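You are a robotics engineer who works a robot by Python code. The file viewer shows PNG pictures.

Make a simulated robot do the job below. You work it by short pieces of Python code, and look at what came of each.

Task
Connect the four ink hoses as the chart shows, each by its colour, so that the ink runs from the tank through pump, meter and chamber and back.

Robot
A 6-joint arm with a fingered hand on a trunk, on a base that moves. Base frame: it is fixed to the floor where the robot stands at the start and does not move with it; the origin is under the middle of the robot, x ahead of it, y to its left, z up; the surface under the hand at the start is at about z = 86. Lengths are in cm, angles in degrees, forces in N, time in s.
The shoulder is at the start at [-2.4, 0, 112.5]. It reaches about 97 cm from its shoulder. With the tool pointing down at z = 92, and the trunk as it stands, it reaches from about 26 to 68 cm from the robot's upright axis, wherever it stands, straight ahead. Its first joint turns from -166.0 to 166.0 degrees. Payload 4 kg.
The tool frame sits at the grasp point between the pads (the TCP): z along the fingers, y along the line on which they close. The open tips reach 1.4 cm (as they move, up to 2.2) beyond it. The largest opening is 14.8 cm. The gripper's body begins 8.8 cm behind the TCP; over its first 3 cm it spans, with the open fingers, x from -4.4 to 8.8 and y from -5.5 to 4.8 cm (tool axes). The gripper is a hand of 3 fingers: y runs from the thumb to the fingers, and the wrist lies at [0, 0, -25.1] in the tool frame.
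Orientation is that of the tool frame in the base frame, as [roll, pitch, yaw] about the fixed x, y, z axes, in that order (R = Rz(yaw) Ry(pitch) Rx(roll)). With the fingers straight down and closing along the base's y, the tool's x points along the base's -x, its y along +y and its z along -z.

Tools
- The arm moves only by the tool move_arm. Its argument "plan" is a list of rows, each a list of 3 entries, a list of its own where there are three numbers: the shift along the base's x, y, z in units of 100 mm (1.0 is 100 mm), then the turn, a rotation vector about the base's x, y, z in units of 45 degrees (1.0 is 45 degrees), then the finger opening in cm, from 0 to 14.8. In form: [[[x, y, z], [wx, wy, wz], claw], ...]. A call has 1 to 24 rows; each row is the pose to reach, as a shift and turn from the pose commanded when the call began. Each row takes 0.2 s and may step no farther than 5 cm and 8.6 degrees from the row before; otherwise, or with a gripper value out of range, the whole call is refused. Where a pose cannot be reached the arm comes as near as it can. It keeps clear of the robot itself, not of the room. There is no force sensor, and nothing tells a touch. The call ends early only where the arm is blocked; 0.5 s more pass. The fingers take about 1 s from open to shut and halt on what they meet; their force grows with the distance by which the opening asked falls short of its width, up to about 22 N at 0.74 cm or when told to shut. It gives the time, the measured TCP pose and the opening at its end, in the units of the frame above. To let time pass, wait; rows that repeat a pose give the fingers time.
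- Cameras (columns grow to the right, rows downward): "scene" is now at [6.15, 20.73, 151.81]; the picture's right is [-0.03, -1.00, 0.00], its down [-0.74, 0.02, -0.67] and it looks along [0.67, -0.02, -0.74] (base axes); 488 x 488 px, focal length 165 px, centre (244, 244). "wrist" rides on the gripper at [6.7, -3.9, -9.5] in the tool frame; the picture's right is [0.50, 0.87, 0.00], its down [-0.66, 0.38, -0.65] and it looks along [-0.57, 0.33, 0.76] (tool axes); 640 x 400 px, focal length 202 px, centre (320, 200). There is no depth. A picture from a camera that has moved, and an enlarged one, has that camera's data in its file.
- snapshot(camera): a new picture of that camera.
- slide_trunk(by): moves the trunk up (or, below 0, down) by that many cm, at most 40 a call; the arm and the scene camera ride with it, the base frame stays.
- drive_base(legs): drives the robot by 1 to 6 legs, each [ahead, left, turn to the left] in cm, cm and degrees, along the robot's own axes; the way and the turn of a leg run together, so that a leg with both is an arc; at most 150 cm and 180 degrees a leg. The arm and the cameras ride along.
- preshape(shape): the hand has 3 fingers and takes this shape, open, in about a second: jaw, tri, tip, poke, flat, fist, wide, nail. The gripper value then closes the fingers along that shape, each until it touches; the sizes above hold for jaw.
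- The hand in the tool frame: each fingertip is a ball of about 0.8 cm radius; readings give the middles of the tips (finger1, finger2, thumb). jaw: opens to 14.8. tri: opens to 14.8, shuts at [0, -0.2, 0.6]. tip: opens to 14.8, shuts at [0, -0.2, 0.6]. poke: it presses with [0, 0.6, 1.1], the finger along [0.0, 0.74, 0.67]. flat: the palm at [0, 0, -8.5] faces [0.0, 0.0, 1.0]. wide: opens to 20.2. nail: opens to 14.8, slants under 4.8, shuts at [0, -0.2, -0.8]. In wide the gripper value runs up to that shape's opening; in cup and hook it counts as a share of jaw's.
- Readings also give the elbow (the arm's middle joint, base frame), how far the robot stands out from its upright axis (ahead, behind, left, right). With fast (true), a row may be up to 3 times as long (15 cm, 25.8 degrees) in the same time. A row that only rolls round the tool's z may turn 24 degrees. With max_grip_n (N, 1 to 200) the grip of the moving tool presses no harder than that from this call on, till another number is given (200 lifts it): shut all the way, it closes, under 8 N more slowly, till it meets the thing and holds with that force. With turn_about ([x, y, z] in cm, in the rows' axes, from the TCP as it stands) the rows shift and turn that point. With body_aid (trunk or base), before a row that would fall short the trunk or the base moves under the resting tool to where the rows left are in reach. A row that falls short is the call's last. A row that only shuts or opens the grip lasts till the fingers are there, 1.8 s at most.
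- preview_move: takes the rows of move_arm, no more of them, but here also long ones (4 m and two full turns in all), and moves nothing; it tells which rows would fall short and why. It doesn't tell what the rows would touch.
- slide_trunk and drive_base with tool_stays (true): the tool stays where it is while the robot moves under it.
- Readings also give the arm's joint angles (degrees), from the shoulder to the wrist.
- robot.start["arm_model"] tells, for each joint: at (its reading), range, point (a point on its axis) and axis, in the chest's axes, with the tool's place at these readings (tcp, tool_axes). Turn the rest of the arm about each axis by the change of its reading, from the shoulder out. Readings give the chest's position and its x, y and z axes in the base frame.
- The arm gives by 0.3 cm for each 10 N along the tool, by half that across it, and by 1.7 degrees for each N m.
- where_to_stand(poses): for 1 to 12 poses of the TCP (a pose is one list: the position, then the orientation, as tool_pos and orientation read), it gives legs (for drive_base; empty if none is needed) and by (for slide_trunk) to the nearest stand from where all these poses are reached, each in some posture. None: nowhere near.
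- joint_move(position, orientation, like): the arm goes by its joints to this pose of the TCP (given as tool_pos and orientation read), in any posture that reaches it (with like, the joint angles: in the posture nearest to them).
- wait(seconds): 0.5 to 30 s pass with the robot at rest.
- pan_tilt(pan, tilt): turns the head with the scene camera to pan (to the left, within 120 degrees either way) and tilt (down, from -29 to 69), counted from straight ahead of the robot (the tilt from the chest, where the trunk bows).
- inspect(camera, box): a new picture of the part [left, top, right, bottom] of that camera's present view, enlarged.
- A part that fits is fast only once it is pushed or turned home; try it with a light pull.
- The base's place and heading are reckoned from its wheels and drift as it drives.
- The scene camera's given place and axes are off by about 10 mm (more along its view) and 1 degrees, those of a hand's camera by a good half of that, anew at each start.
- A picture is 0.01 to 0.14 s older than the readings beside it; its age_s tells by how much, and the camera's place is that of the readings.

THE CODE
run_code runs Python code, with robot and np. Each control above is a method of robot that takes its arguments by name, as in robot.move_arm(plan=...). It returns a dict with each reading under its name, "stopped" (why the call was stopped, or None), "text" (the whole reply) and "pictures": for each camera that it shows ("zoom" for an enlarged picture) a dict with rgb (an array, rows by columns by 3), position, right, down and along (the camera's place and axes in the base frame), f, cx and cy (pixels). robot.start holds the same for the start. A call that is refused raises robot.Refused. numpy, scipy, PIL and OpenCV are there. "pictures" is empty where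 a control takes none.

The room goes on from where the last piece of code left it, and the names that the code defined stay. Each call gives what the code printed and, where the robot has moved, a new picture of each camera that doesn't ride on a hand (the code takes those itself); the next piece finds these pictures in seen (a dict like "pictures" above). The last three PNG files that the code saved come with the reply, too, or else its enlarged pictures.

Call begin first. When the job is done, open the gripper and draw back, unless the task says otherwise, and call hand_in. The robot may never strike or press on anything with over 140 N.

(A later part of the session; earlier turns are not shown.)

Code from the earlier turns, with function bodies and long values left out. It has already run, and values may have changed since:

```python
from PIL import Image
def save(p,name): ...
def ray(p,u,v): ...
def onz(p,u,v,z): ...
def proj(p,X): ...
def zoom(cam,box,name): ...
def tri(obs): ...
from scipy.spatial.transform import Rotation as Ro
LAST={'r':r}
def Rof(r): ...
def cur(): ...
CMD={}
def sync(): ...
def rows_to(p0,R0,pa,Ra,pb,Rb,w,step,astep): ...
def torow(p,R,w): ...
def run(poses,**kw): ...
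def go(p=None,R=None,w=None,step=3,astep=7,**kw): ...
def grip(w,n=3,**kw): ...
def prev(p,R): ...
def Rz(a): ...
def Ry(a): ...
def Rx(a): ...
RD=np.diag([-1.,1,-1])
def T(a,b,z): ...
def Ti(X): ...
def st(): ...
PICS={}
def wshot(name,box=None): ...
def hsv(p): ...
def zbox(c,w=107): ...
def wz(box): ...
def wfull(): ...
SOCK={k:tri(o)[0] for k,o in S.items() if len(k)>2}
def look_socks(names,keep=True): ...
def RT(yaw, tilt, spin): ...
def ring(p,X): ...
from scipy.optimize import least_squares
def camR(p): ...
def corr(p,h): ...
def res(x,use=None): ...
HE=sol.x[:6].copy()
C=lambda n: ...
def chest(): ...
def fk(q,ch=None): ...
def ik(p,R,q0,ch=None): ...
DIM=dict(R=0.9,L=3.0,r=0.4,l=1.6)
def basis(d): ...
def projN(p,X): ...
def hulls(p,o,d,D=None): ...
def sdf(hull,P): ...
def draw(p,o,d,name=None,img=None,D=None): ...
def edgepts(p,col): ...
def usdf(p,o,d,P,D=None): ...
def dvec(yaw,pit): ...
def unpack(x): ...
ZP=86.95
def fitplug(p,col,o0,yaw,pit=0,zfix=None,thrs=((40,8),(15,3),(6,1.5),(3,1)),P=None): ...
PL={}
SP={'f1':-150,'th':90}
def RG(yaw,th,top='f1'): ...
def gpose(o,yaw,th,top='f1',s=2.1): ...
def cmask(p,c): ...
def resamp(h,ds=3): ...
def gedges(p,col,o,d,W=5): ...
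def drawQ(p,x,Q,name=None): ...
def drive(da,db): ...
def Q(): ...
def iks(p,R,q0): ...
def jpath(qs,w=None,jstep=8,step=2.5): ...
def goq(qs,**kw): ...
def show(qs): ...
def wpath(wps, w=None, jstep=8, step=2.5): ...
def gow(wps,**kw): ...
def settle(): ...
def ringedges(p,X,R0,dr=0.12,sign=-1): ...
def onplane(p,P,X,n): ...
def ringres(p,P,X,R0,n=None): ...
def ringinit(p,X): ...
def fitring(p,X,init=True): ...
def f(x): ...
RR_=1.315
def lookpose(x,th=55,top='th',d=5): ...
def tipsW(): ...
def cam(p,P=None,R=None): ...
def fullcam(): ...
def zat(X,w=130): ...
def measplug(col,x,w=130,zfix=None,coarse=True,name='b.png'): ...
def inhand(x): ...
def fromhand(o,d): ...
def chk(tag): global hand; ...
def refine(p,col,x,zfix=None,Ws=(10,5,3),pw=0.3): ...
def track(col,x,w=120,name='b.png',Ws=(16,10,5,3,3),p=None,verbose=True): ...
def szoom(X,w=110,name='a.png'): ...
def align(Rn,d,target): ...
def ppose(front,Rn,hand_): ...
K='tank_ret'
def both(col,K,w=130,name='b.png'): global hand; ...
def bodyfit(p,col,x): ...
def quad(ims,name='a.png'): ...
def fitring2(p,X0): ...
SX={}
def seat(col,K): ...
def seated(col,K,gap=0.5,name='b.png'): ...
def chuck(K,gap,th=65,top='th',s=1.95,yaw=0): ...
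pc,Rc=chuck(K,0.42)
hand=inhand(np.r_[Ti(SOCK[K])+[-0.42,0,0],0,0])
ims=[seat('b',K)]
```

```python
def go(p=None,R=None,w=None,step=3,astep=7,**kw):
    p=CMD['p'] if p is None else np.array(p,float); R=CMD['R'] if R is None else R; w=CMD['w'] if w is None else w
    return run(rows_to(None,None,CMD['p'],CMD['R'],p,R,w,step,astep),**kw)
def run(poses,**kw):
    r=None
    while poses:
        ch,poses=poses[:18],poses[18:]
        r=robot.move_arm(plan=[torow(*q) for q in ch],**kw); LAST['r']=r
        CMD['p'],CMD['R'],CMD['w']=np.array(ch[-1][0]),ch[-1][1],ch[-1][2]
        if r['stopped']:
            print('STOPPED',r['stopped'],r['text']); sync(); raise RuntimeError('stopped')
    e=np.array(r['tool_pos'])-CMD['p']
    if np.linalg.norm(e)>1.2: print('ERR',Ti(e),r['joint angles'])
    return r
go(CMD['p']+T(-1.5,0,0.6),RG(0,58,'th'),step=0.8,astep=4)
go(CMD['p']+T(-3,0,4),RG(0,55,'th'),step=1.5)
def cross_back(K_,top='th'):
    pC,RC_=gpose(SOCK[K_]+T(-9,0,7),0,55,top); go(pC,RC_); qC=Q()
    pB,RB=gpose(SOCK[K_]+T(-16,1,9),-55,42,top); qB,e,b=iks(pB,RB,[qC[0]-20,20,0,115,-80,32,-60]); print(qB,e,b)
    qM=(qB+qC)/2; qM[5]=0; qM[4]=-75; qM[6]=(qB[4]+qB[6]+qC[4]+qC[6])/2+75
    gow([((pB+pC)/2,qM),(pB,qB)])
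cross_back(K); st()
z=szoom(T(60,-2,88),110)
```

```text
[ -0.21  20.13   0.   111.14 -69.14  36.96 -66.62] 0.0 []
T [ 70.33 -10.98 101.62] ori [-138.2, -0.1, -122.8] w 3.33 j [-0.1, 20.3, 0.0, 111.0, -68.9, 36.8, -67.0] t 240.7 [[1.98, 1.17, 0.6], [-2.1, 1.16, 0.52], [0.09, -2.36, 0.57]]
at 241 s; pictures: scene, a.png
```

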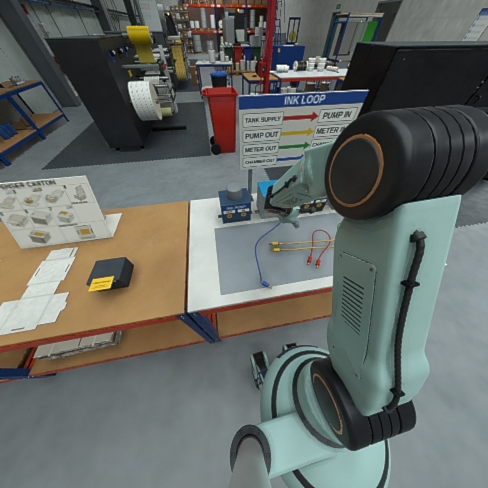

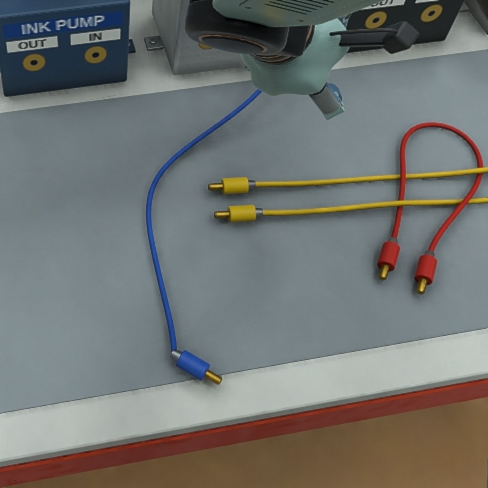

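```python
y2f=np.array([64.08,-2.47,ZP]); off=y2f-Ti(onz(z,229,214,ZP)); print(off)
def sguess(z,front,back,off):
    a=Ti(onz(z,*front,ZP))+off; b=Ti(onz(z,*back,ZP))+off; d=a-b; return np.r_[a,np.degrees(np.arctan2(d[1],d[0])),0]
x=sguess(z,(206,373),(181,358),off); print(x)
pl,Rl=lookpose(x,d=6); print(iks(pl,Rl,[-10,50,0,85,-25,90,-20]))
go(*gpose(T(60,-5,98),-95,50,'th')); go(pl+[0,0,3],Rl,w=6); go(pl); settle(); st()
x,p=measplug('b',x,w=150); wshot('c')
```

```text
[-0.76 -0.93  0.  ]
[  46.9     4.83   86.95 -134.2     0.  ]
(array([-25.36,  42.77,   0.  ,  98.  , -17.25,  86.78,  -7.31]), 0.0, [])
T [46.73 10.77 92.15] ori [-125.0, 0.0, 157.9] w 6.02 j [-25.4, 43.1, 0.0, 97.9, -17.2, 86.6, -7.2] t 245.6 [[3.32, 1.9, 0.65], [-3.2, 1.93, 0.47], [0.08, -3.8, 0.65]]
plug [  46.88    5.16   87.36 -135.05    0.94] [102, 39] 0.19
at 246 s; pictures: scene, b.png, c.png
```

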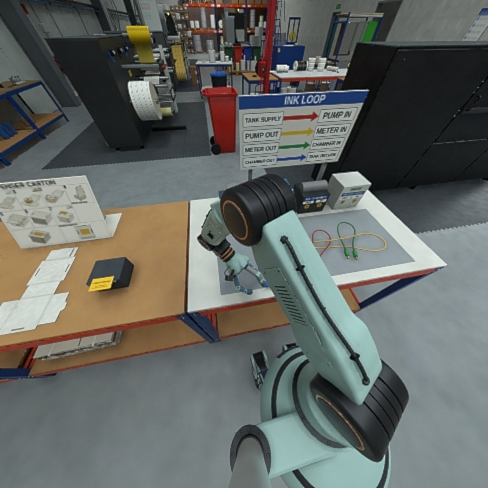

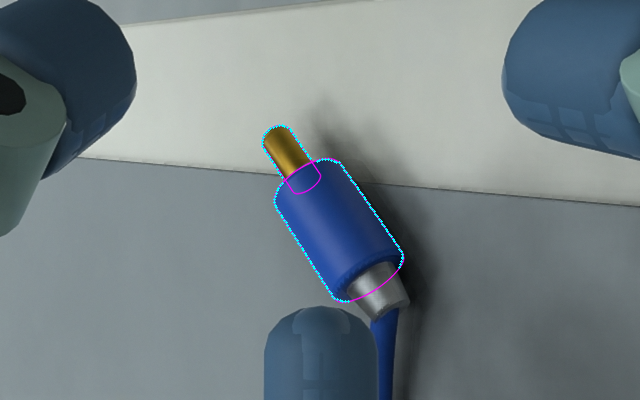

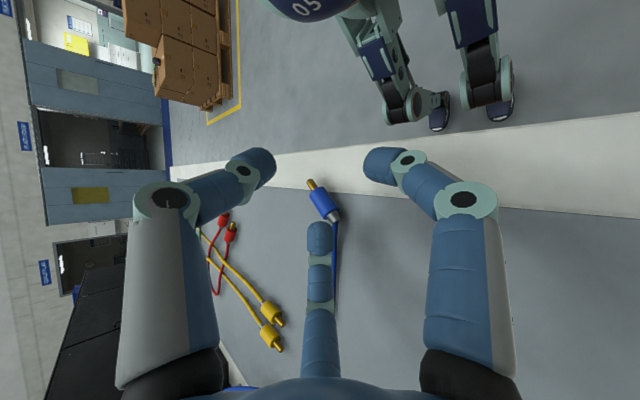

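```python
def diag():
    r=LAST['r']; f_=corr(wfull(),HE); c=fullcam()
    print('read-cmd',Ti(np.array(r['tool_pos'])-CMD['p']),'rot',Ti(Ro.from_matrix(Rof(r)@CMD['R'].T).as_rotvec(degrees=True)),'cam-cmdcam',Ti(f_['position']-c['position']),Ti(Ro.from_matrix(camR(f_)@camR(c).T).as_rotvec(degrees=True)),'fk',Ti(fk(Q())[0]-CMD['p']))
diag()
go(*lookpose(x*[1,1,0,1,0]+[0,0,ZP,0,0],d=4)); settle(); diag(); x,p=measplug('b',x,w=130)
```

```text
read-cmd [ 0.06  0.06 -0.1 ] rot [ 0. -0.  0.] cam-cmdcam [ 0.11  0.04 -0.3 ] [-0.1   0.07 -0.05] fk [-0.02  0.07 -0.25]
read-cmd [ 0.16 -0.09 -0.  ] rot [-0.   -0.14  0.05] cam-cmdcam [ 0.03 -0.13 -0.26] [-0.05  0.07  0.02] fk [ 0.03  0.02 -0.22]
plug [  46.83    5.26   87.34 -135.09    0.99] [133, 49] 0.17
at 247 s; pictures: scene, b.png
```

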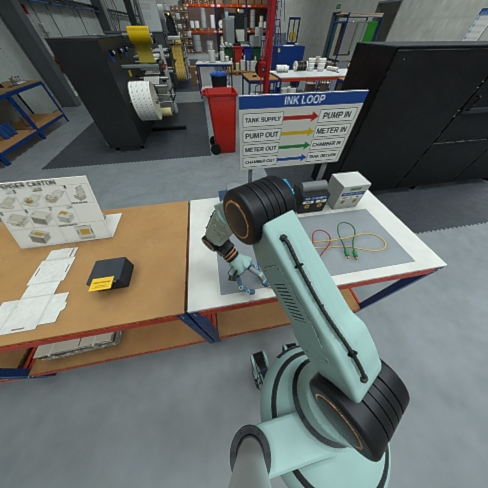

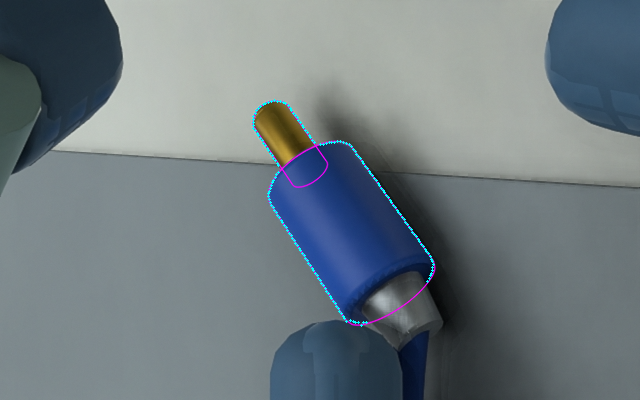

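```python
HAND0={'th':(np.array([-0.05,-0.40,2.45]),np.array([0.02,-0.53,0.85])/np.linalg.norm([0.02,-0.53,0.85]))}
Sw=(Rz(SP['f1'])@RD).T@(Rz(SP['th'])@RD); HAND0['f1']=(Sw@HAND0['th'][0],Sw@HAND0['th'][1])
def pick(col,x,top='th',th=55,s=2.1,w0=3.2,dz=-0.4):
    global hand
    pp,RR=gpose(T(x[0],x[1],x[2]+dz),x[3],th,top,s)
    go(pp+[0,0,4],RR,w=w0); grip(w0,1); go(pp+[0,0,0.65],step=1); a=zat(T(*x[:3])-dvec(x[3],0),160); go(pp,step=0.35); st()
    grip(0,5,max_grip_n=5); settle(); st()
    go(pp+[0,0,1.7],step=0.5); grip(0,2,max_grip_n=8); settle(); st()
    x1,p1=track(col,fromhand(*HAND0[top]),name=None); hand=inhand(x1); print('hand',hand)
    quad([a['rgb'],p1['ov']],'b.png')
pick('b',x)
```

```text
T [48.38  6.7  88.24] ori [-125.1, 0.1, 157.2] w 3.24 j [-20.3, 47.5, 0.0, 96.8, -20.5, 82.5, -8.6] t 250.1 [[1.99, 0.99, 0.48], [-2.11, 1.1, 0.47], [-0.02, -2.41, 0.57]]
T [48.33  6.6  88.15] ori [-125.0, 0.1, 157.1] w 1.12 j [-20.2, 47.6, 0.0, 96.8, -20.5, 82.4, -8.6] t 252.5 [[1.48, 0.7, 0.58], [-1.43, 0.78, 0.74], [0.02, -0.97, 0.44]]
T [48.41  6.75 89.77] ori [-125.0, 0.1, 157.2] w 1.18 j [-20.3, 45.5, 0.0, 97.5, -20.4, 83.7, -9.1] t 254.9 [[1.48, 0.7, 0.58], [-1.43, 0.67, 0.61], [0.03, -0.96, 0.53]]
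plug [  46.87    5.05   88.61 -135.25   -4.93] [75, 52] 0.43
hand (array([-0.18, -0.27,  2.44]), array([ 0.  , -0.5 ,  0.87]))
at 255 s; pictures: scene, b.png
```

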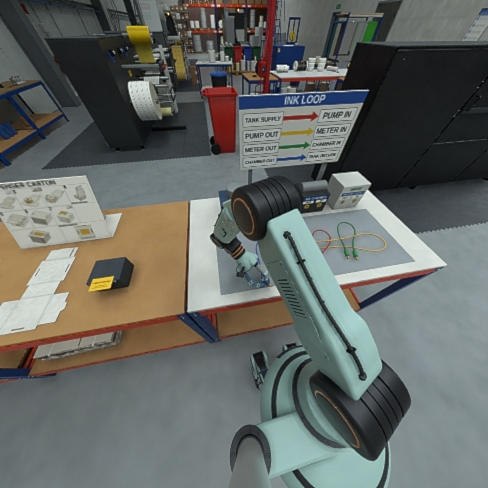

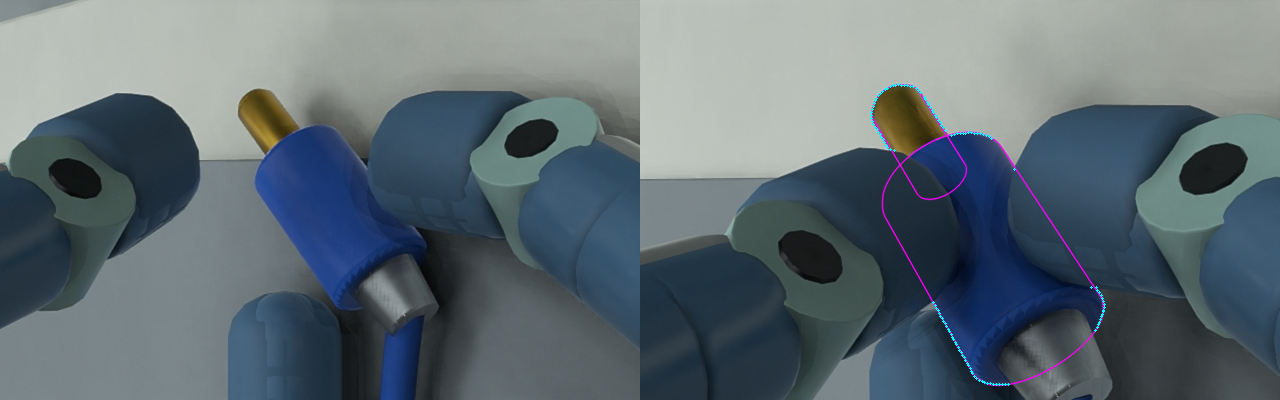

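```python
def chain(wps,top,q=None,do=False,step=1.8,astep=5):
    q=Q() if q is None else q; p0,R0=CMD['p'],CMD['R']; ps=[]
    for pos,yw,th in wps:
        p1,R1=gpose(T(*pos),yw,th,top); seg=rows_to(None,None,p0,R0,p1,R1,CMD['w'],step,astep); mx=0; bad=set()
        for p_,R_,_ in seg:
            q2,e,b=iks(p_,R_,q); mx=max(mx,np.abs(q2-q).max()); q=q2; bad|=set(b)
            if e>0.05: bad.add('reach')
        print(pos,yw,th,q,'maxstep',round(mx,1),bad)
        if bad and do: raise RuntimeError('path')
        ps+=seg; p0,R0=p1,R1
    if do: run(ps)
    return q
chain([((50,3,100),-135,55),((56,-3,112),-120,55),((62,-14,114),-90,55),((70,-25,110),-62,45)],'th',do=True); st()
szoom(T(70,-12,92),130)
K='ch_out'
x3,p3=track('b',fromhand(*hand)); print(inhand(x3))
pC,RC_=ppose(SOCK[K]+T(-9,0,10),RG(0,55,'th'),hand); print(iks(pC,RC_,[36,38,0,101,-63,-35,-139]))
```

```text
(50, 3, 100) -135 55 [-17.34  34.82   0.    93.75 -22.54  96.43 -16.34] maxstep 1.9 set()
(56, -3, 112) -120 55 [-14.92  25.58   0.    87.55 -36.73 103.41 -36.54] maxstep 2.5 set()
(62, -14, 114) -90 55 [ -7.3   14.53   0.   101.93 -56.76  78.11 -56.62] maxstep 4.3 set()
(70, -25, 110) -62 45 [ 13.42  13.96   0.   104.31 -58.14  38.09 -86.53] maxstep 5.4 set()
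T [ 69.35 -23.46 111.18] ori [-135.1, 0.1, -129.8] w 1.13 j [13.6, 14.1, 0.0, 104.3, -58.0, 37.7, -86.7] t 262.2 [[1.51, 0.75, 0.56], [-1.43, 0.67, 0.61], [0.03, -0.96, 0.53]]
plug [ 70.16 -24.98 109.46 -63.13 -17.36] [85, 31] 0.32
(array([-0.15, -0.17,  2.51]), array([ 0.02, -0.46,  0.89]))
(array([  39.06,   31.13,    0.  ,  105.13,  -64.71,  -38.46, -137.21]), 0.0, [])
at 262 s; pictures: scene, a.png, b.png
```

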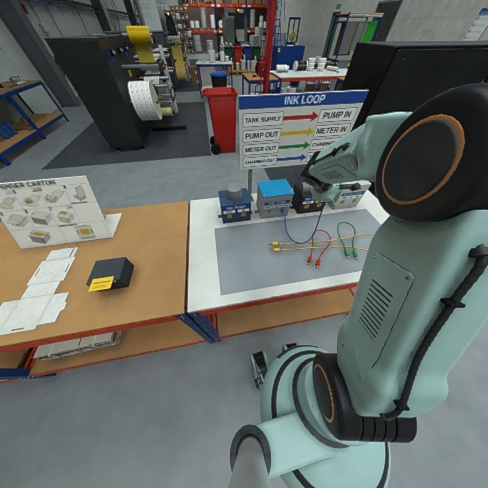

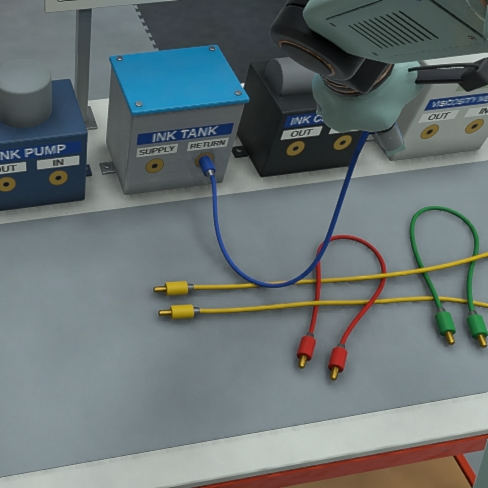

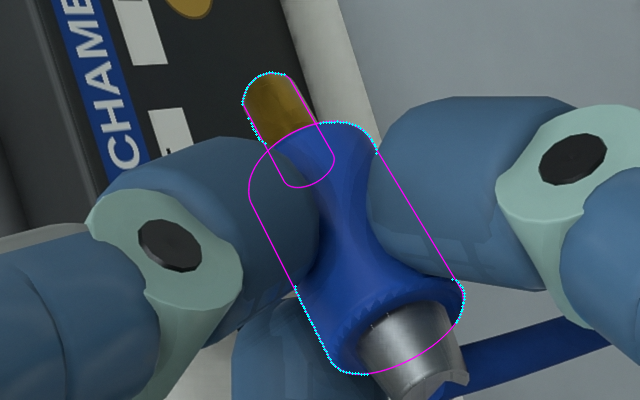

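```python
def cross_to(K,top,qguess,off=(-9,0,10)):
    pC,RC_=ppose(SOCK[K]+T(*off),RG(0,55,top),hand); qC,e,b=iks(pC,RC_,qguess); print(qC,e,b); assert not b and e<0.05
    qB=Q(); qM=(qB+qC)/2; qM[5]=0
    gow([((CMD['p']+pC)/2,qM),(pC,qC)],jstep=6); st()
def approach(col,K,offs=(4.2,2.8,2.0)):
    ims=[]
    for d in offs:
        go(*ppose(SOCK[K]+T(-d,0,0),CMD['R'],hand),step=1.5,astep=4); settle()
        x,X,n=both(col,K); ims.append(np.array(Image.open('b.png')))
        if n<40: print('ring not found'); break
        SOCK[K]=X
    Image.fromarray(np.vstack(ims)).save('b.png'); st(); return x,X
hand=inhand(x3)
cross_to(K,'th',[39,31,0,105,-65,-38,-137])
x,X=approach('b',K); szoom(T(75,-22,90),110)
```

```text
[  39.7    31.96    0.    105.72  -62.33  -41.82 -140.57] 0.0 []
T [ 75.9  -28.53 102.67] ori [-117.7, 0.1, -66.8] w 1.24 j [39.6, 32.1, 0.0, 105.8, -62.1, -41.8, -140.8] t 265.5 [[1.46, 0.66, 0.51], [-1.43, 0.67, 0.61], [0.03, -0.96, 0.53]]
plug [ 82.85 -28.34  91.44   0.06  -1.49] [87, 57] 0.38
ring [ 87.12 -27.83  91.47] 120 0.15 tip-ring [-2.7  -0.5  -0.08] hand [-0.13 -0.13  2.53] [ 0.02 -0.44  0.9 ]
plug [ 84.33 -27.84  91.45  -0.4   -0.35] [88, 40] 0.34
ring [ 87.06 -27.82  91.55] 110 0.14 tip-ring [-1.15 -0.02 -0.11] hand [-0.13 -0.11  2.54] [ 0.02 -0.43  0.9 ]
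plug [ 85.04 -27.83  91.57   0.16   0.06] [85, 51] 0.44
ring [ 87.04 -27.87  91.43] 107 0.22 tip-ring [-0.43  0.04  0.13] hand [-0.12 -0.12  2.52] [ 0.02 -0.44  0.9 ]
T [ 82.76 -28.05  92.54] ori [-115.9, -0.2, -66.5] w 1.19 j [34.1, 49.1, 0.0, 92.1, -51.4, -42.3, -149.3] t 270.5 [[1.49, 0.78, 0.47], [-1.43, 0.67, 0.61], [0.03, -0.96, 0.53]]
at 271 s; pictures: scene, b.png, a.png
```

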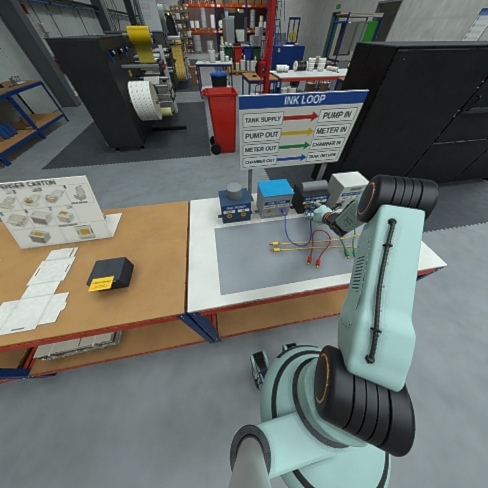

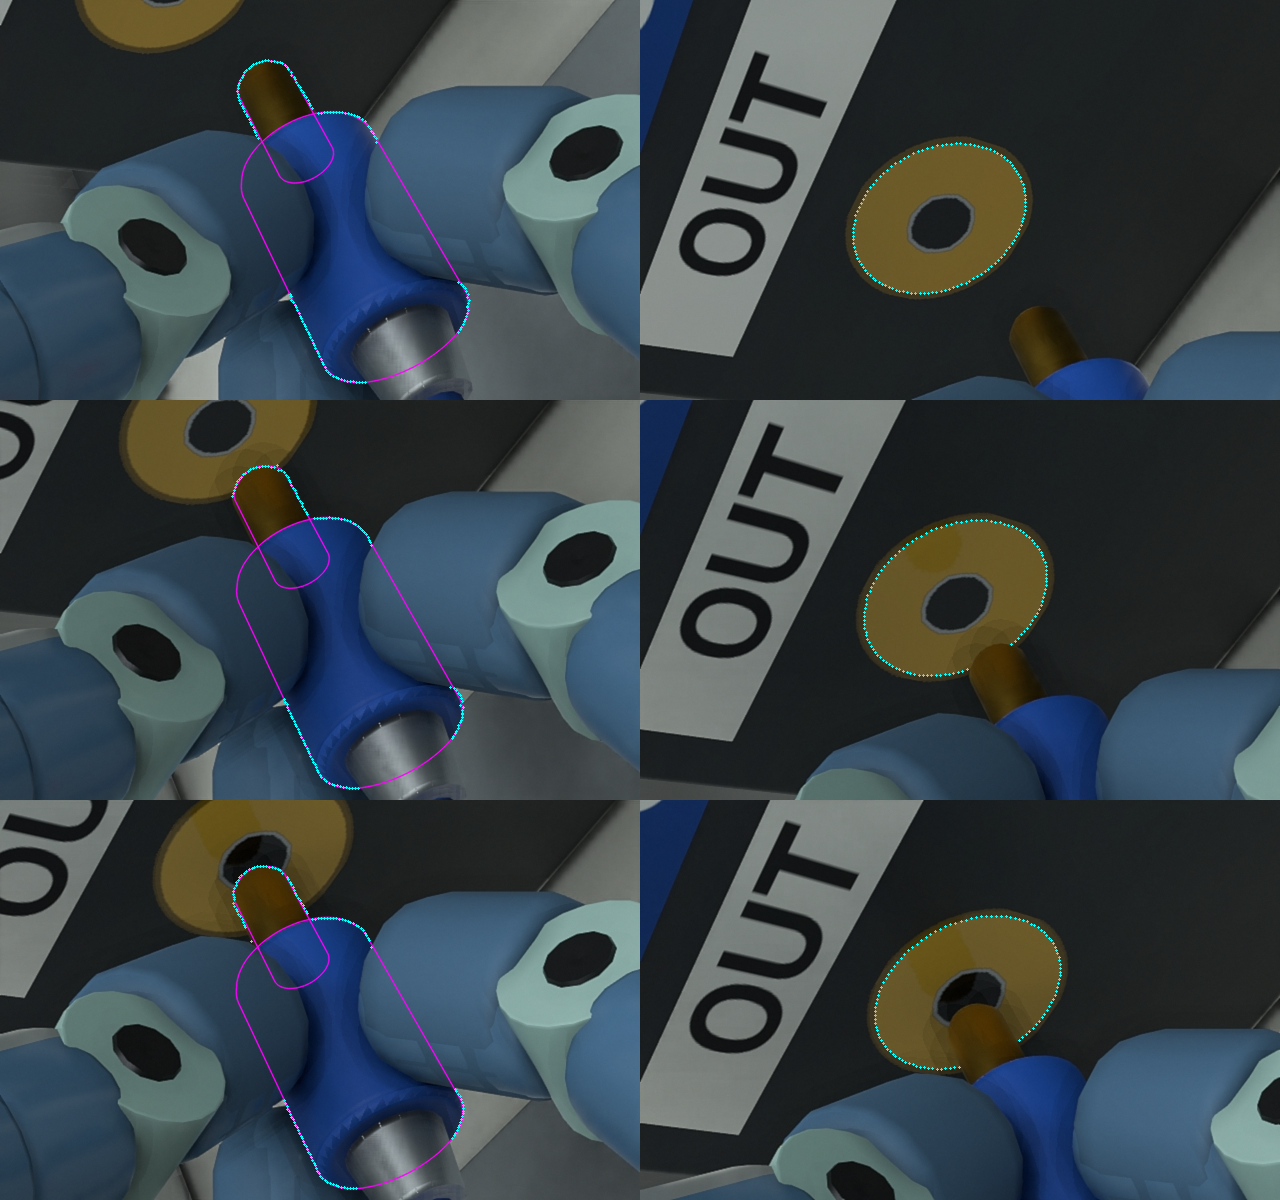

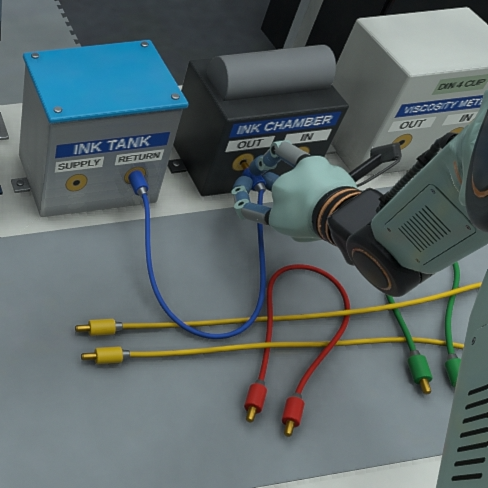

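```python
def trim(col,K,x,X,n=3,tol=0.06):
    for i in range(n):
        e=Ti(T(*x[:3])+DIM['l']*dvec(*x[3:5])-X)
        if np.hypot(e[1],e[2])<tol: break
        go(CMD['p']-T(0,e[1],e[2])*0.7); settle(); x,X,m=both(col,K)
    SOCK[K]=X; return x,X
def slide_in(col,K,x,X,ds=(1.3,0.85,0.4,0.1)):
    # ds: commanded gap of the body to the face
    g0=Ti(X-T(*x[:3]))[0]; p0=CMD['p'].copy(); SX['slip']=np.zeros(3); ims=[]
    for d in ds:
        go(p0+T(g0-d,0,0),step=0.3); settle(); ims.append(seat(col,K))
        if SX['gap']>d+0.45 and SX['gap']>1.2: print('NOT ENTERING'); break
    quad(ims)
x,X=trim('b',K,x,X)
slide_in('b',K,x,X)
```

```text
plug [ 85.02 -27.87  91.5    0.56  -0.02] [88, 57] 0.5
ring [ 87.05 -27.85  91.45] 108 0.23 tip-ring [-0.45 -0.01  0.05] hand [-0.11 -0.13  2.49] [ 0.01 -0.43  0.9 ]
front-ring [-1.25 -0.02 -0.01] ang [ 0.54 -0.28] slip [ 0.01  0.01 -0.02] ringshift [-0.04  0.    0.03] 77 76 tcp err [ 0.04  0.12 -0.  ] [[1.49, 0.83, 0.45], [-1.43, 0.67, 0.61], [0.03, -0.96, 0.53]]
front-ring [-1.07 -0.04 -0.03] ang [1.1  0.31] slip [-0.07  0.04 -0.01] ringshift [0.15 0.05 0.07] 75 72 tcp err [-0.    0.    0.01] [[1.42, 0.81, 0.49], [-1.42, 0.62, 0.49], [0.05, -0.83, 0.41]]
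front-ring [-0.63 -0.02 -0.07] ang [1.47 0.69] slip [-0.06  0.05 -0.01] ringshift [0.17 0.04 0.11] 78 57 tcp err [-0.12 -0.02  0.05] [[1.42, 0.81, 0.49], [-1.38, 0.88, 0.61], [-0.03, -0.76, 0.51]]
front-ring [-0.54 -0.02 -0.03] ang [0.88 0.27] slip [-0.11  0.05 -0.06] ringshift [0.33 0.05 0.03] 76 54 tcp err [-0.27  0.12  0.09] [[1.42, 0.81, 0.49], [-1.41, 0.8, 0.49], [-0.03, -0.76, 0.51]]
at 277 s; pictures: scene, b.png, a.png
```

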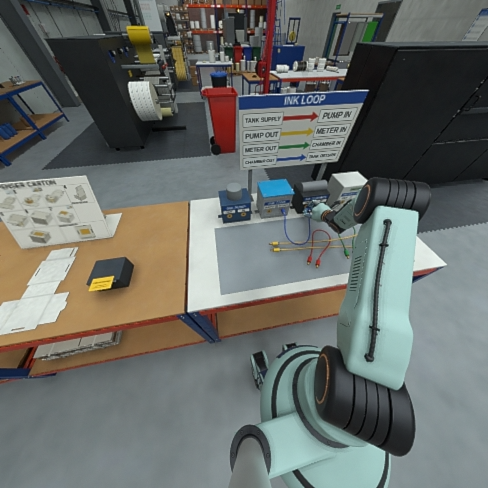

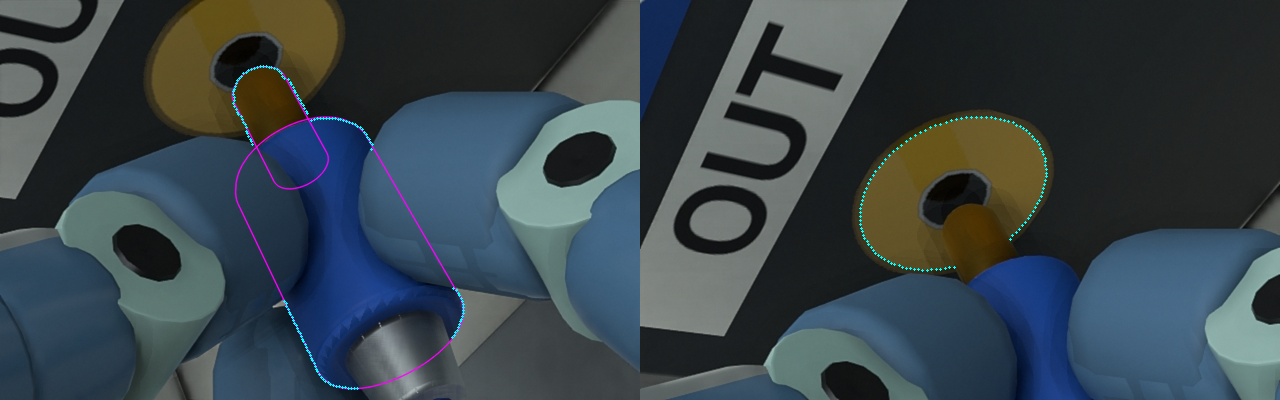

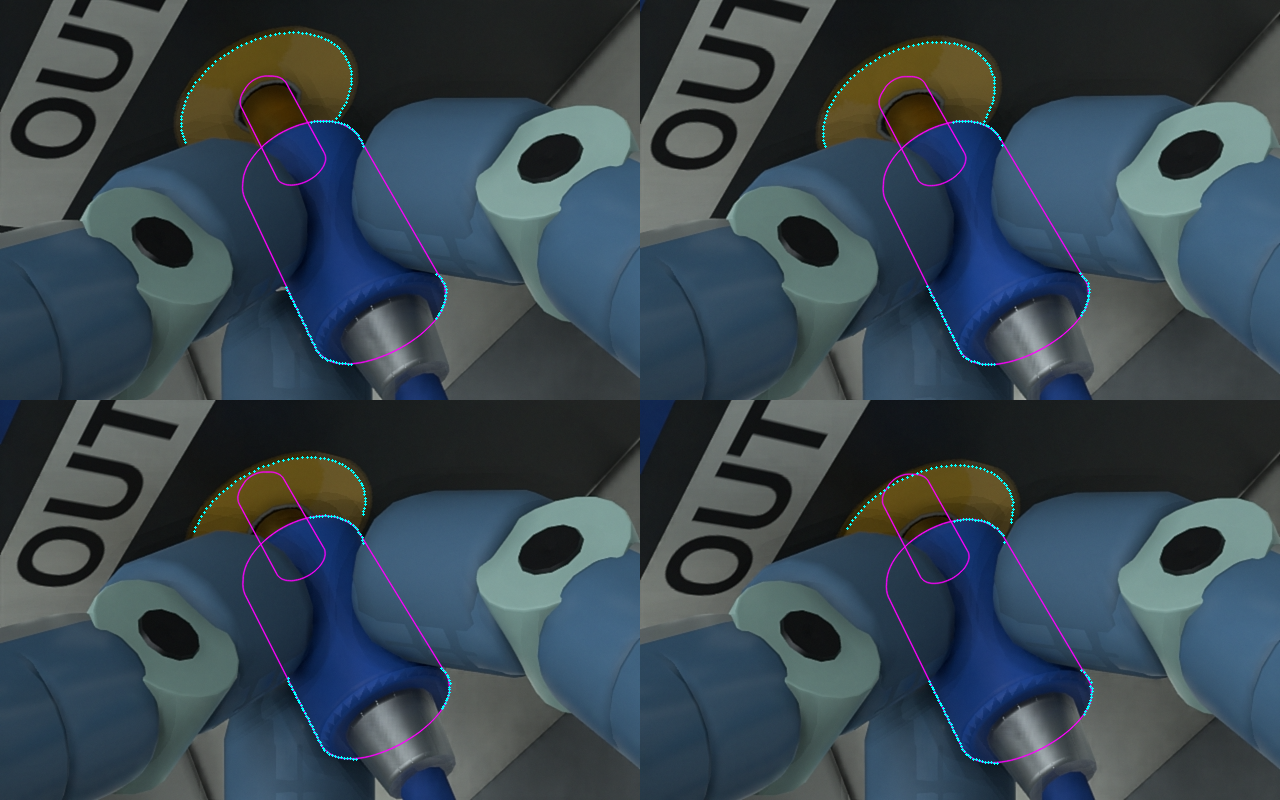

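```python
def seat(col,K,quiet=False):
    x0=fromhand(*hand); x1=x0.copy(); x1[:3]+=SX.get('slip',0); p=zat(T(*x1[:3])+T(-0.7,0,0),125)
    x,Q_=bodyfit(p,col,x1); X,P,e=fitring2(p,SOCK[K]); SX['slip']=x[:3]-x0[:3]; SX['gap']=Ti(X-T(*x[:3]))[0]; SX['p']=p; SX['shift']=Ti(X-SOCK[K]); SX['n']=len(P)
    SX['err']=Ti(np.array(LAST['r']['tool_pos'])-CMD['p'])
    img=drawQ(p,x,[Q_,P])
    print('front-ring',Ti(T(*x[:3])-X),'slip',x[:3]-x0[:3],'ringshift',SX['shift'],len(Q_),len(P),'tcp err',SX['err'],'w',LAST['r']['width'])
    return img
def seated(col,K,gap=0.5,name=None):
    xs=np.r_[Ti(SOCK[K])+[-gap,0,0],0,0]; p=zat(SOCK[K]+T(-1.2,0,0),125)
    X,P,e=fitring2(p,SOCK[K]); xs[:3]+=Ti(X-SOCK[K]); x,Q_=bodyfit(p,col,xs); SX['gap']=Ti(X-T(*x[:3]))[0]; SX['X']=X; SX['n']=len(P)
    img=drawQ(p,x,[Q_,P],name); print('FREE front-ring',Ti(T(*x[:3])-X),'ang',x[3:5],'ringshift',Ti(X-SOCK[K]),len(Q_),len(P)); return img
def regrip(col,K,top,th=65,ease=0.3):
    global hand
    go(CMD['p']+T(-ease,0,0)); go(CMD['p']+T(-0.3,0,0),w=3.3); grip(3.3,3)
    pc,Rc=chuck(K,0.5,th,top); q,e,b=iks(pc,Rc,Q()); print(q,e,b)
    go(pc+T(-0.7,0,0),Rc,step=0.7,astep=3); settle(); im0=seated(col,K,0.5); g=SX['gap']
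    assert 0.2<g<0.9 and SX['n']>30
    SOCK[K]=SX['X']; pc,Rc=chuck(K,g,th,top); go(pc,Rc)
    grip(0,4,max_grip_n=20); settle(); st()
    hand=inhand(np.r_[Ti(SOCK[K])+[-g,0,0],0,0]); SX['slip']=np.zeros(3); im1=seat(col,K)
    if SX['n']>30:
        go(CMD['p']-T(0,SX['shift'][1],SX['shift'][2]))
    return [im0,im1]
def home(col,K,ims,maxdef=1.15):
    go(CMD['p']+T(0.3,0,0)); ok=False
    for i in range(9):
        go(CMD['p']+T(0.2,0,0)); settle(); im=seat(col,K)
        if SX['gap']<0.12 and SX['n']>25: ok=True; break
        if -SX['err'][0]>maxdef or SX['slip'][0]<-0.8: break
    ims.append(im); print('clicked',ok)
    if not ok: quad(ims); return False
    go(CMD['p']+T(0.15,0,0)); d=SX['shift'][0]+0.15
    go(CMD['p']+T(-d-0.4,0,0),step=0.4); settle(); print('pull:'); seat(col,K)
    go(CMD['p']+T(0.35,0,0)); go(CMD['p']+T(-0.5,0,0),w=3.3); grip(3.3,3); go(CMD['p']+T(-0.8,0,0.1)); settle()
    ims.append(seated(col,K,0)); quad(ims); return True
ims=regrip('b',K,'th'); home('b',K,ims)
```

```text
[  32.94   51.22    0.     90.03  -47.71  -41.92 -150.72] 0.0 []
FREE front-ring [-0.59 -0.03 -0.  ] ang [ 1.33 -0.37] ringshift [-0.06  0.06  0.05] 168 56
T [ 84.11 -27.81  91.94] ori [-114.8, -0.1, -67.8] w 1.49 j [33.0, 51.0, 0.0, 90.2, -48.0, -42.2, -150.6] t 283.5 [[1.48, 0.81, 0.5], [-1.13, 0.63, 0.51], [0.08, -1.27, 0.44]]
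front-ring [-0.49  0.03 -0.07] slip [-0.03 -0.03 -0.15] ringshift [-0.14 -0.06 -0.08] 91 57 tcp err [ 0.2  -0.02  0.19] w 1.49
front-ring [-0.51  0.03 -0.07] slip [-0.12 -0.05 -0.17] ringshift [ 0.29 -0.02 -0.02] 93 57 tcp err [-0.28  0.02  0.09] w 1.56
front-ring [-0.47  0.02 -0.08] slip [-0.15 -0.03 -0.16] ringshift [ 0.42  0.   -0.  ] 93 55 tcp err [-0.32 -0.01  0.05] w 1.57
front-ring [-0.39  0.02 -0.08] slip [-0.18 -0.02 -0.18] ringshift [ 0.51  0.02 -0.02] 90 53 tcp err [-0.4  -0.12  0.13] w 1.58
front-ring [ 0.18  0.33 -0.57] slip [-0.21 -0.03 -0.2 ] ringshift [ 0.11 -0.3   0.46] 92 41 tcp err [-0.56 -0.08  0.02] w 1.56
clicked True
pull:
front-ring [-0.29  0.04 -0.08] slip [-0.16 -0.06 -0.18] ringshift [ 0.13 -0.04 -0.02] 90 53 tcp err [-0.   -0.17  0.09] w 1.56
FREE front-ring [-0.42 -0.02  0.01] ang [ 0.57 -0.33] ringshift [-0.03 -0.05  0.03] 174 59
at 294 s; pictures: scene, a.png
```

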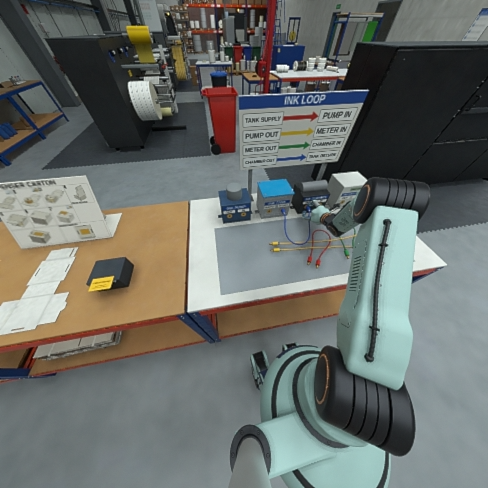

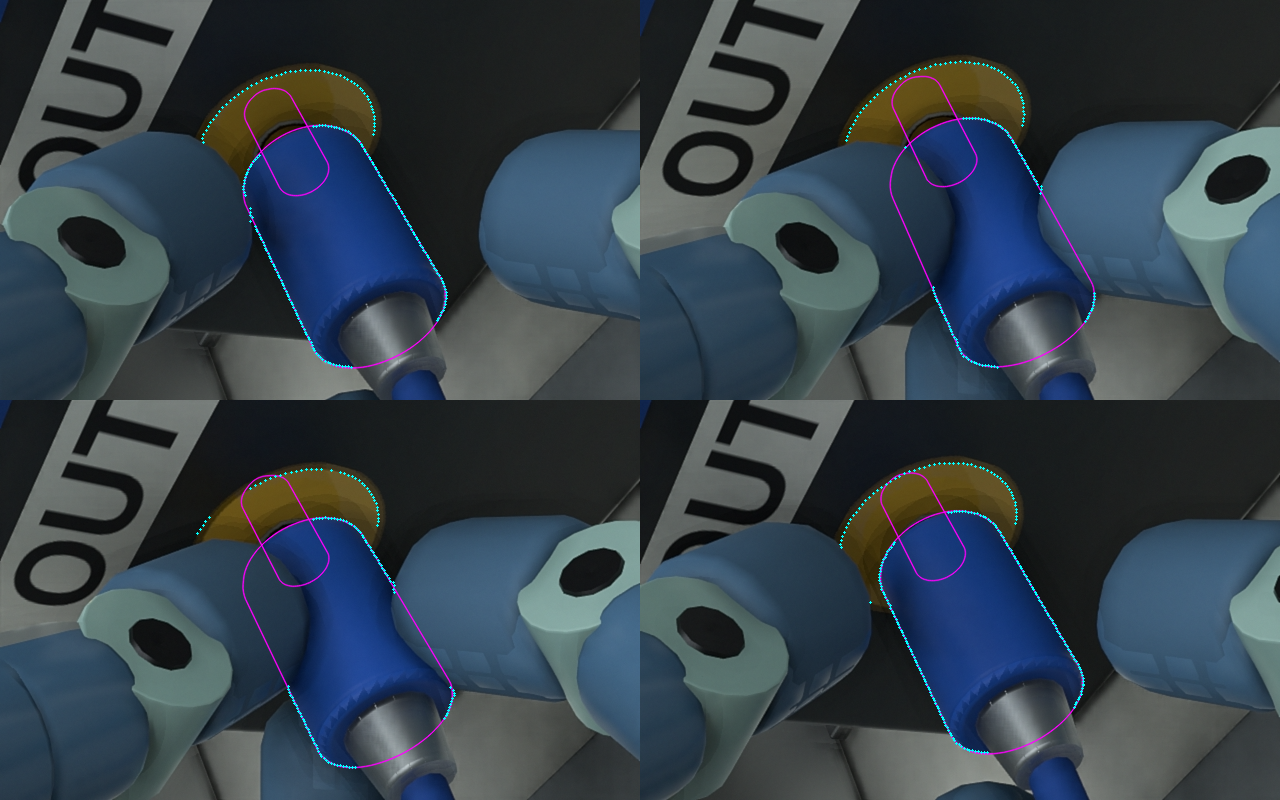

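```python
def fitring2(p,X0):
    best=None
    for da in (0,0.2,0.4,0.6,0.8,1.0,-0.2,-0.4):
        X=np.array(X0)+T(da,0,0); ok=True
        for dr in (0.12,0.09,0.06):
            P=ringedges(p,X,RR_,dr)
            if len(P)<15: ok=False; break
            s=least_squares(lambda x:np.r_[ringres(p,P,x,RR_),Ti(x-X0)[1:]*5],X,loss='soft_l1',f_scale=0.7,x_scale=.1); X=s.x
        if not ok: continue
        sc=(np.abs(s.fun[:-2])<0.7).sum()-30*np.linalg.norm(Ti(X-X0)[1:])
        if best is None or sc>best[0]: best=(sc,X,P,float(np.median(np.abs(s.fun[:-2]))))
    if best is None: return np.array(X0),np.zeros((0,2)),99
    return best[1:]
def firm(col,K,top,g,th=65):
    global hand
    pc,Rc=chuck(K,g,th,top); go(pc,Rc,step=0.7,astep=3)
    grip(0,4,max_grip_n=20); settle(); st()
    hand=inhand(np.r_[Ti(SOCK[K])+[-g,0,0],0,0]); SX['slip']=np.zeros(3); im1=seat(col,K)
    if SX['n']>30 and np.abs(SX['shift'][1:]).max()<0.35: go(CMD['p']-T(0,SX['shift'][1],SX['shift'][2]))
    return [im1]
SOCK[K]=SX['X']
ims=firm('b',K,'th',0.42); home('b',K,ims)
```

```text
T [ 84.26 -27.75  91.77] ori [-114.7, -0.1, -67.7] w 1.48 j [32.9, 51.3, 0.0, 89.8, -47.9, -42.1, -150.6] t 296.7 [[1.34, 0.8, 0.44], [-1.31, 0.71, 0.5], [0.07, -1.43, 0.56]]
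front-ring [-0.32  0.05 -0.07] slip [-0.04  0.02 -0.05] ringshift [-0.15 -0.03  0.02] 90 53 tcp err [ 0.21  0.09 -0.01] w 1.48
front-ring [-0.32  0.05 -0.07] slip [-0.12  0.02 -0.11] ringshift [ 0.28  0.   -0.05] 90 53 tcp err [-0.27 -0.16  0.14] w 1.54
front-ring [-0.33  0.05 -0.08] slip [-0.17  0.04 -0.13] ringshift [ 0.44  0.01 -0.07] 93 53 tcp err [-0.37  0.02  0.21] w 1.57
front-ring [-0.33  0.05 -0.08] slip [-0.18  0.04 -0.14] ringshift [ 0.63  0.02 -0.08] 94 53 tcp err [-0.55  0.03  0.2 ] w 1.57
front-ring [-0.15  0.04 -0.07] slip [-0.23  0.03 -0.15] ringshift [ 0.6   0.02 -0.1 ] 89 50 tcp err [-0.55  0.03  0.23] w 1.53
front-ring [ 0.04  0.05 -0.1 ] slip [-0.26  0.05 -0.15] ringshift [ 0.58  0.03 -0.07] 95 46 tcp err [-0.46 -0.01  0.2 ] w 1.59
clicked True
pull:
front-ring [ 0.08  0.06 -0.1 ] slip [-0.12  0.04 -0.07] ringshift [-0.3   0.01  0.01] 91 47 tcp err [0.29 0.02 0.11] w 1.59
FREE front-ring [-0.05 -0.02  0.03] ang [ 0.1  -0.13] ringshift [-0.04 -0.07  0.04] 171 58
at 309 s; pictures: scene, a.png
```

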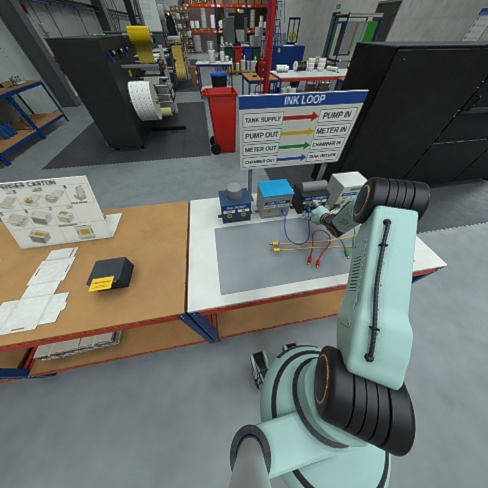

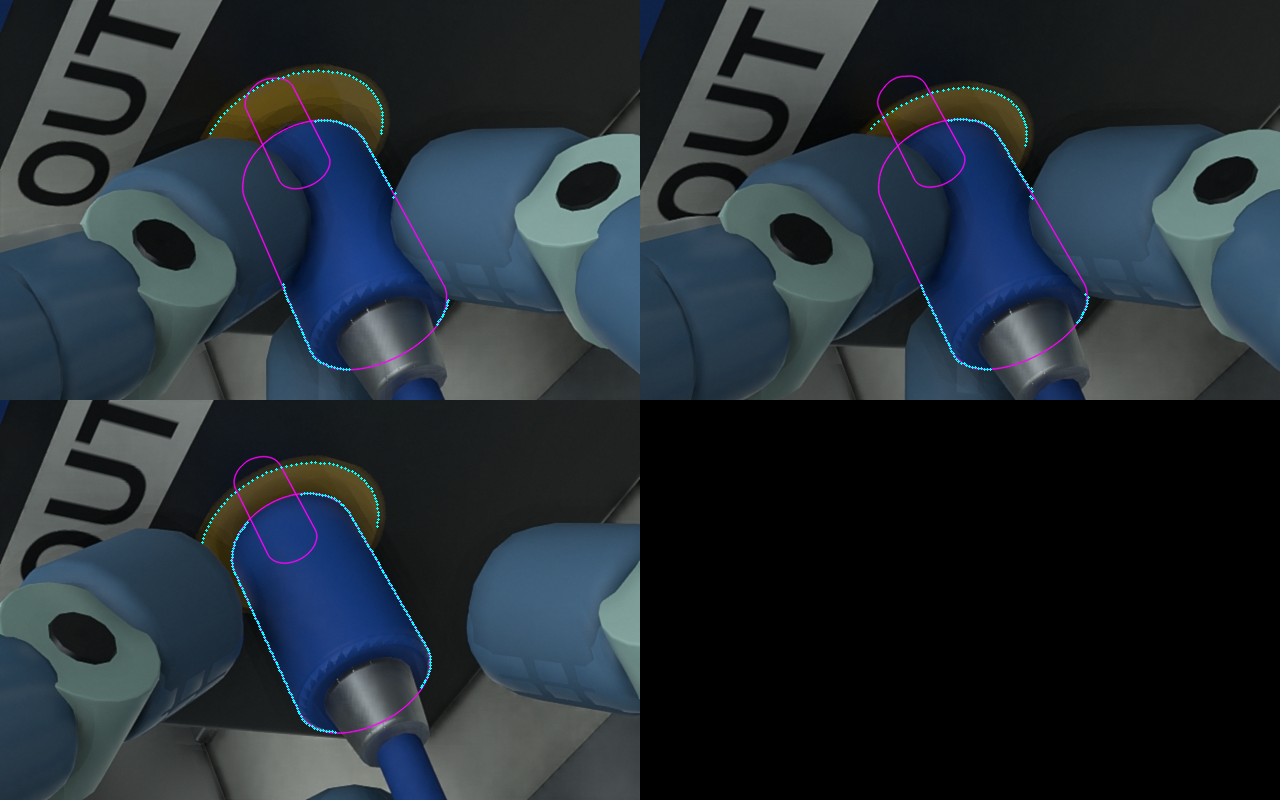

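```python
def retreat(top='th'):
    go(CMD['p']+T(-1.5,0,0.7),RG(0,58,top),step=0.8,astep=4)
    go(CMD['p']+T(-3,0,4.5),RG(0,55,top),step=1.5)
retreat(); cross_back(K); st()
go(T(62,-18,106),RG(-100,10,'th'),w=14); st()
go(T(64,-16,104),RT(0,0,0)); settle(); st()
pw_=cam(wshot('c'))
z=szoom(T(66,-15,88),140)
```

```text
[ 17.97  22.31   0.   108.08 -71.89  24.26 -77.22] 0.0 []
T [ 70.15 -25.28 101.62] ori [-137.7, 0.0, -122.9] w 3.34 j [17.7, 22.4, 0.0, 107.9, -72.4, 24.5, -76.6] t 314.0 [[2.08, 1.22, 0.6], [-2.09, 1.24, 0.63], [0.06, -2.43, 0.57]]
T [ 62.05 -17.9  106.2 ] ori [-170.1, 0.0, -167.6] w 13.85 j [19.9, 17.4, 0.0, 95.7, -8.5, 58.6, -93.8] t 316.1 [[6.7, 3.86, 0.56], [-6.65, 3.95, 0.69], [0.01, -7.78, 0.53]]
T [ 64.16 -16.03 104.01] ori [-179.9, 0.0, 172.3] w 13.85 j [21.9, 21.4, 0.0, 92.4, 3.3, 59.2, -81.9] t 317.7 [[6.7, 3.86, 0.56], [-6.65, 3.95, 0.69], [0.01, -7.78, 0.53]]
at 318 s; pictures: scene, c.png, a.png
```

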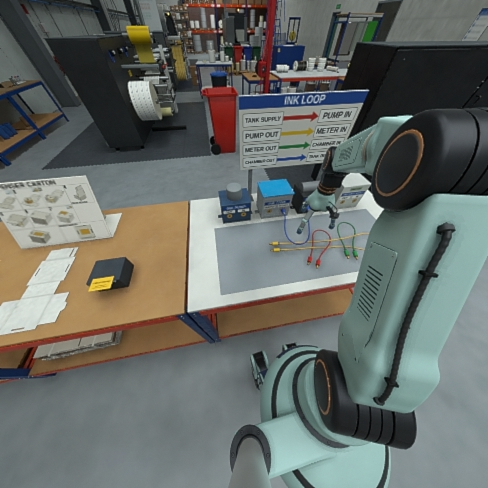

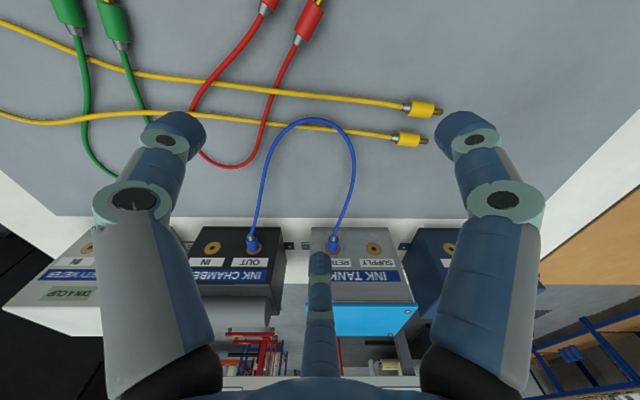

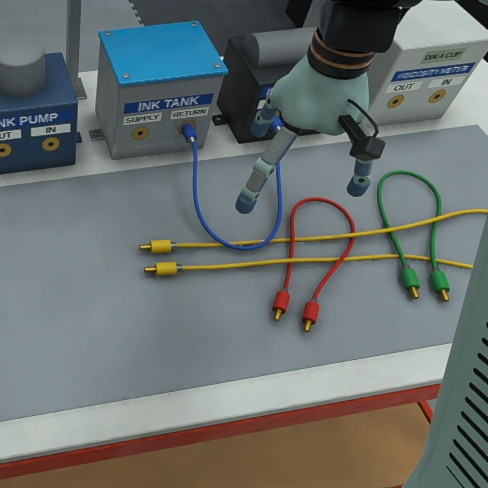

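```python
drive(0,-19)
r=robot.pan_tilt(pan=-22,tilt=52); LAST['r']=r
go(T(59,-37,94),RT(0,0,0),w=12); settle(); st(); diag()
pg=cam(wshot('c'))
for nm,cen,yw in (('g1',(338,113),165),('g2',(296,99),165)):
    X=onz(corr(PICS['w3'],HE),*cen,ZP); print(nm,Ti(X))
    x=np.r_[Ti(X+1.4*dvec(yw,0)),yw,0]; PL[nm],p=measplug('g',x,w=150,name=nm+'.png')
```

```text
None [ 16.58 -18.25   0.  ] 23.8
T [ 58.81 -37.13  93.97] ori [-179.9, 0.0, 172.4] w 11.94 j [25.4, 24.6, 0.0, 107.3, 4.9, 41.4, -87.4] t 323.2 [[5.98, 3.43, 0.61], [-5.86, 3.4, 0.48], [0.02, -6.79, 0.58]]
read-cmd [-0.19 -0.13 -0.03] rot [-0.09  0.05  0.3 ] cam-cmdcam [-0.31 -0.19 -0.2 ] [-0.    0.14  0.3 ] fk [-0.26 -0.08 -0.04]
g1 [ 56.23 -36.43  86.95]
plug [ 55.03 -36.08  87.03 163.92   1.2 ] [156, 72] 0.34
g2 [ 55.02 -40.21  86.95]
plug [ 53.83 -39.8   87.07 161.97   2.24] [168, 77] 0.27
at 323 s; pictures: scene, c.png, g1.png, g2.png
```

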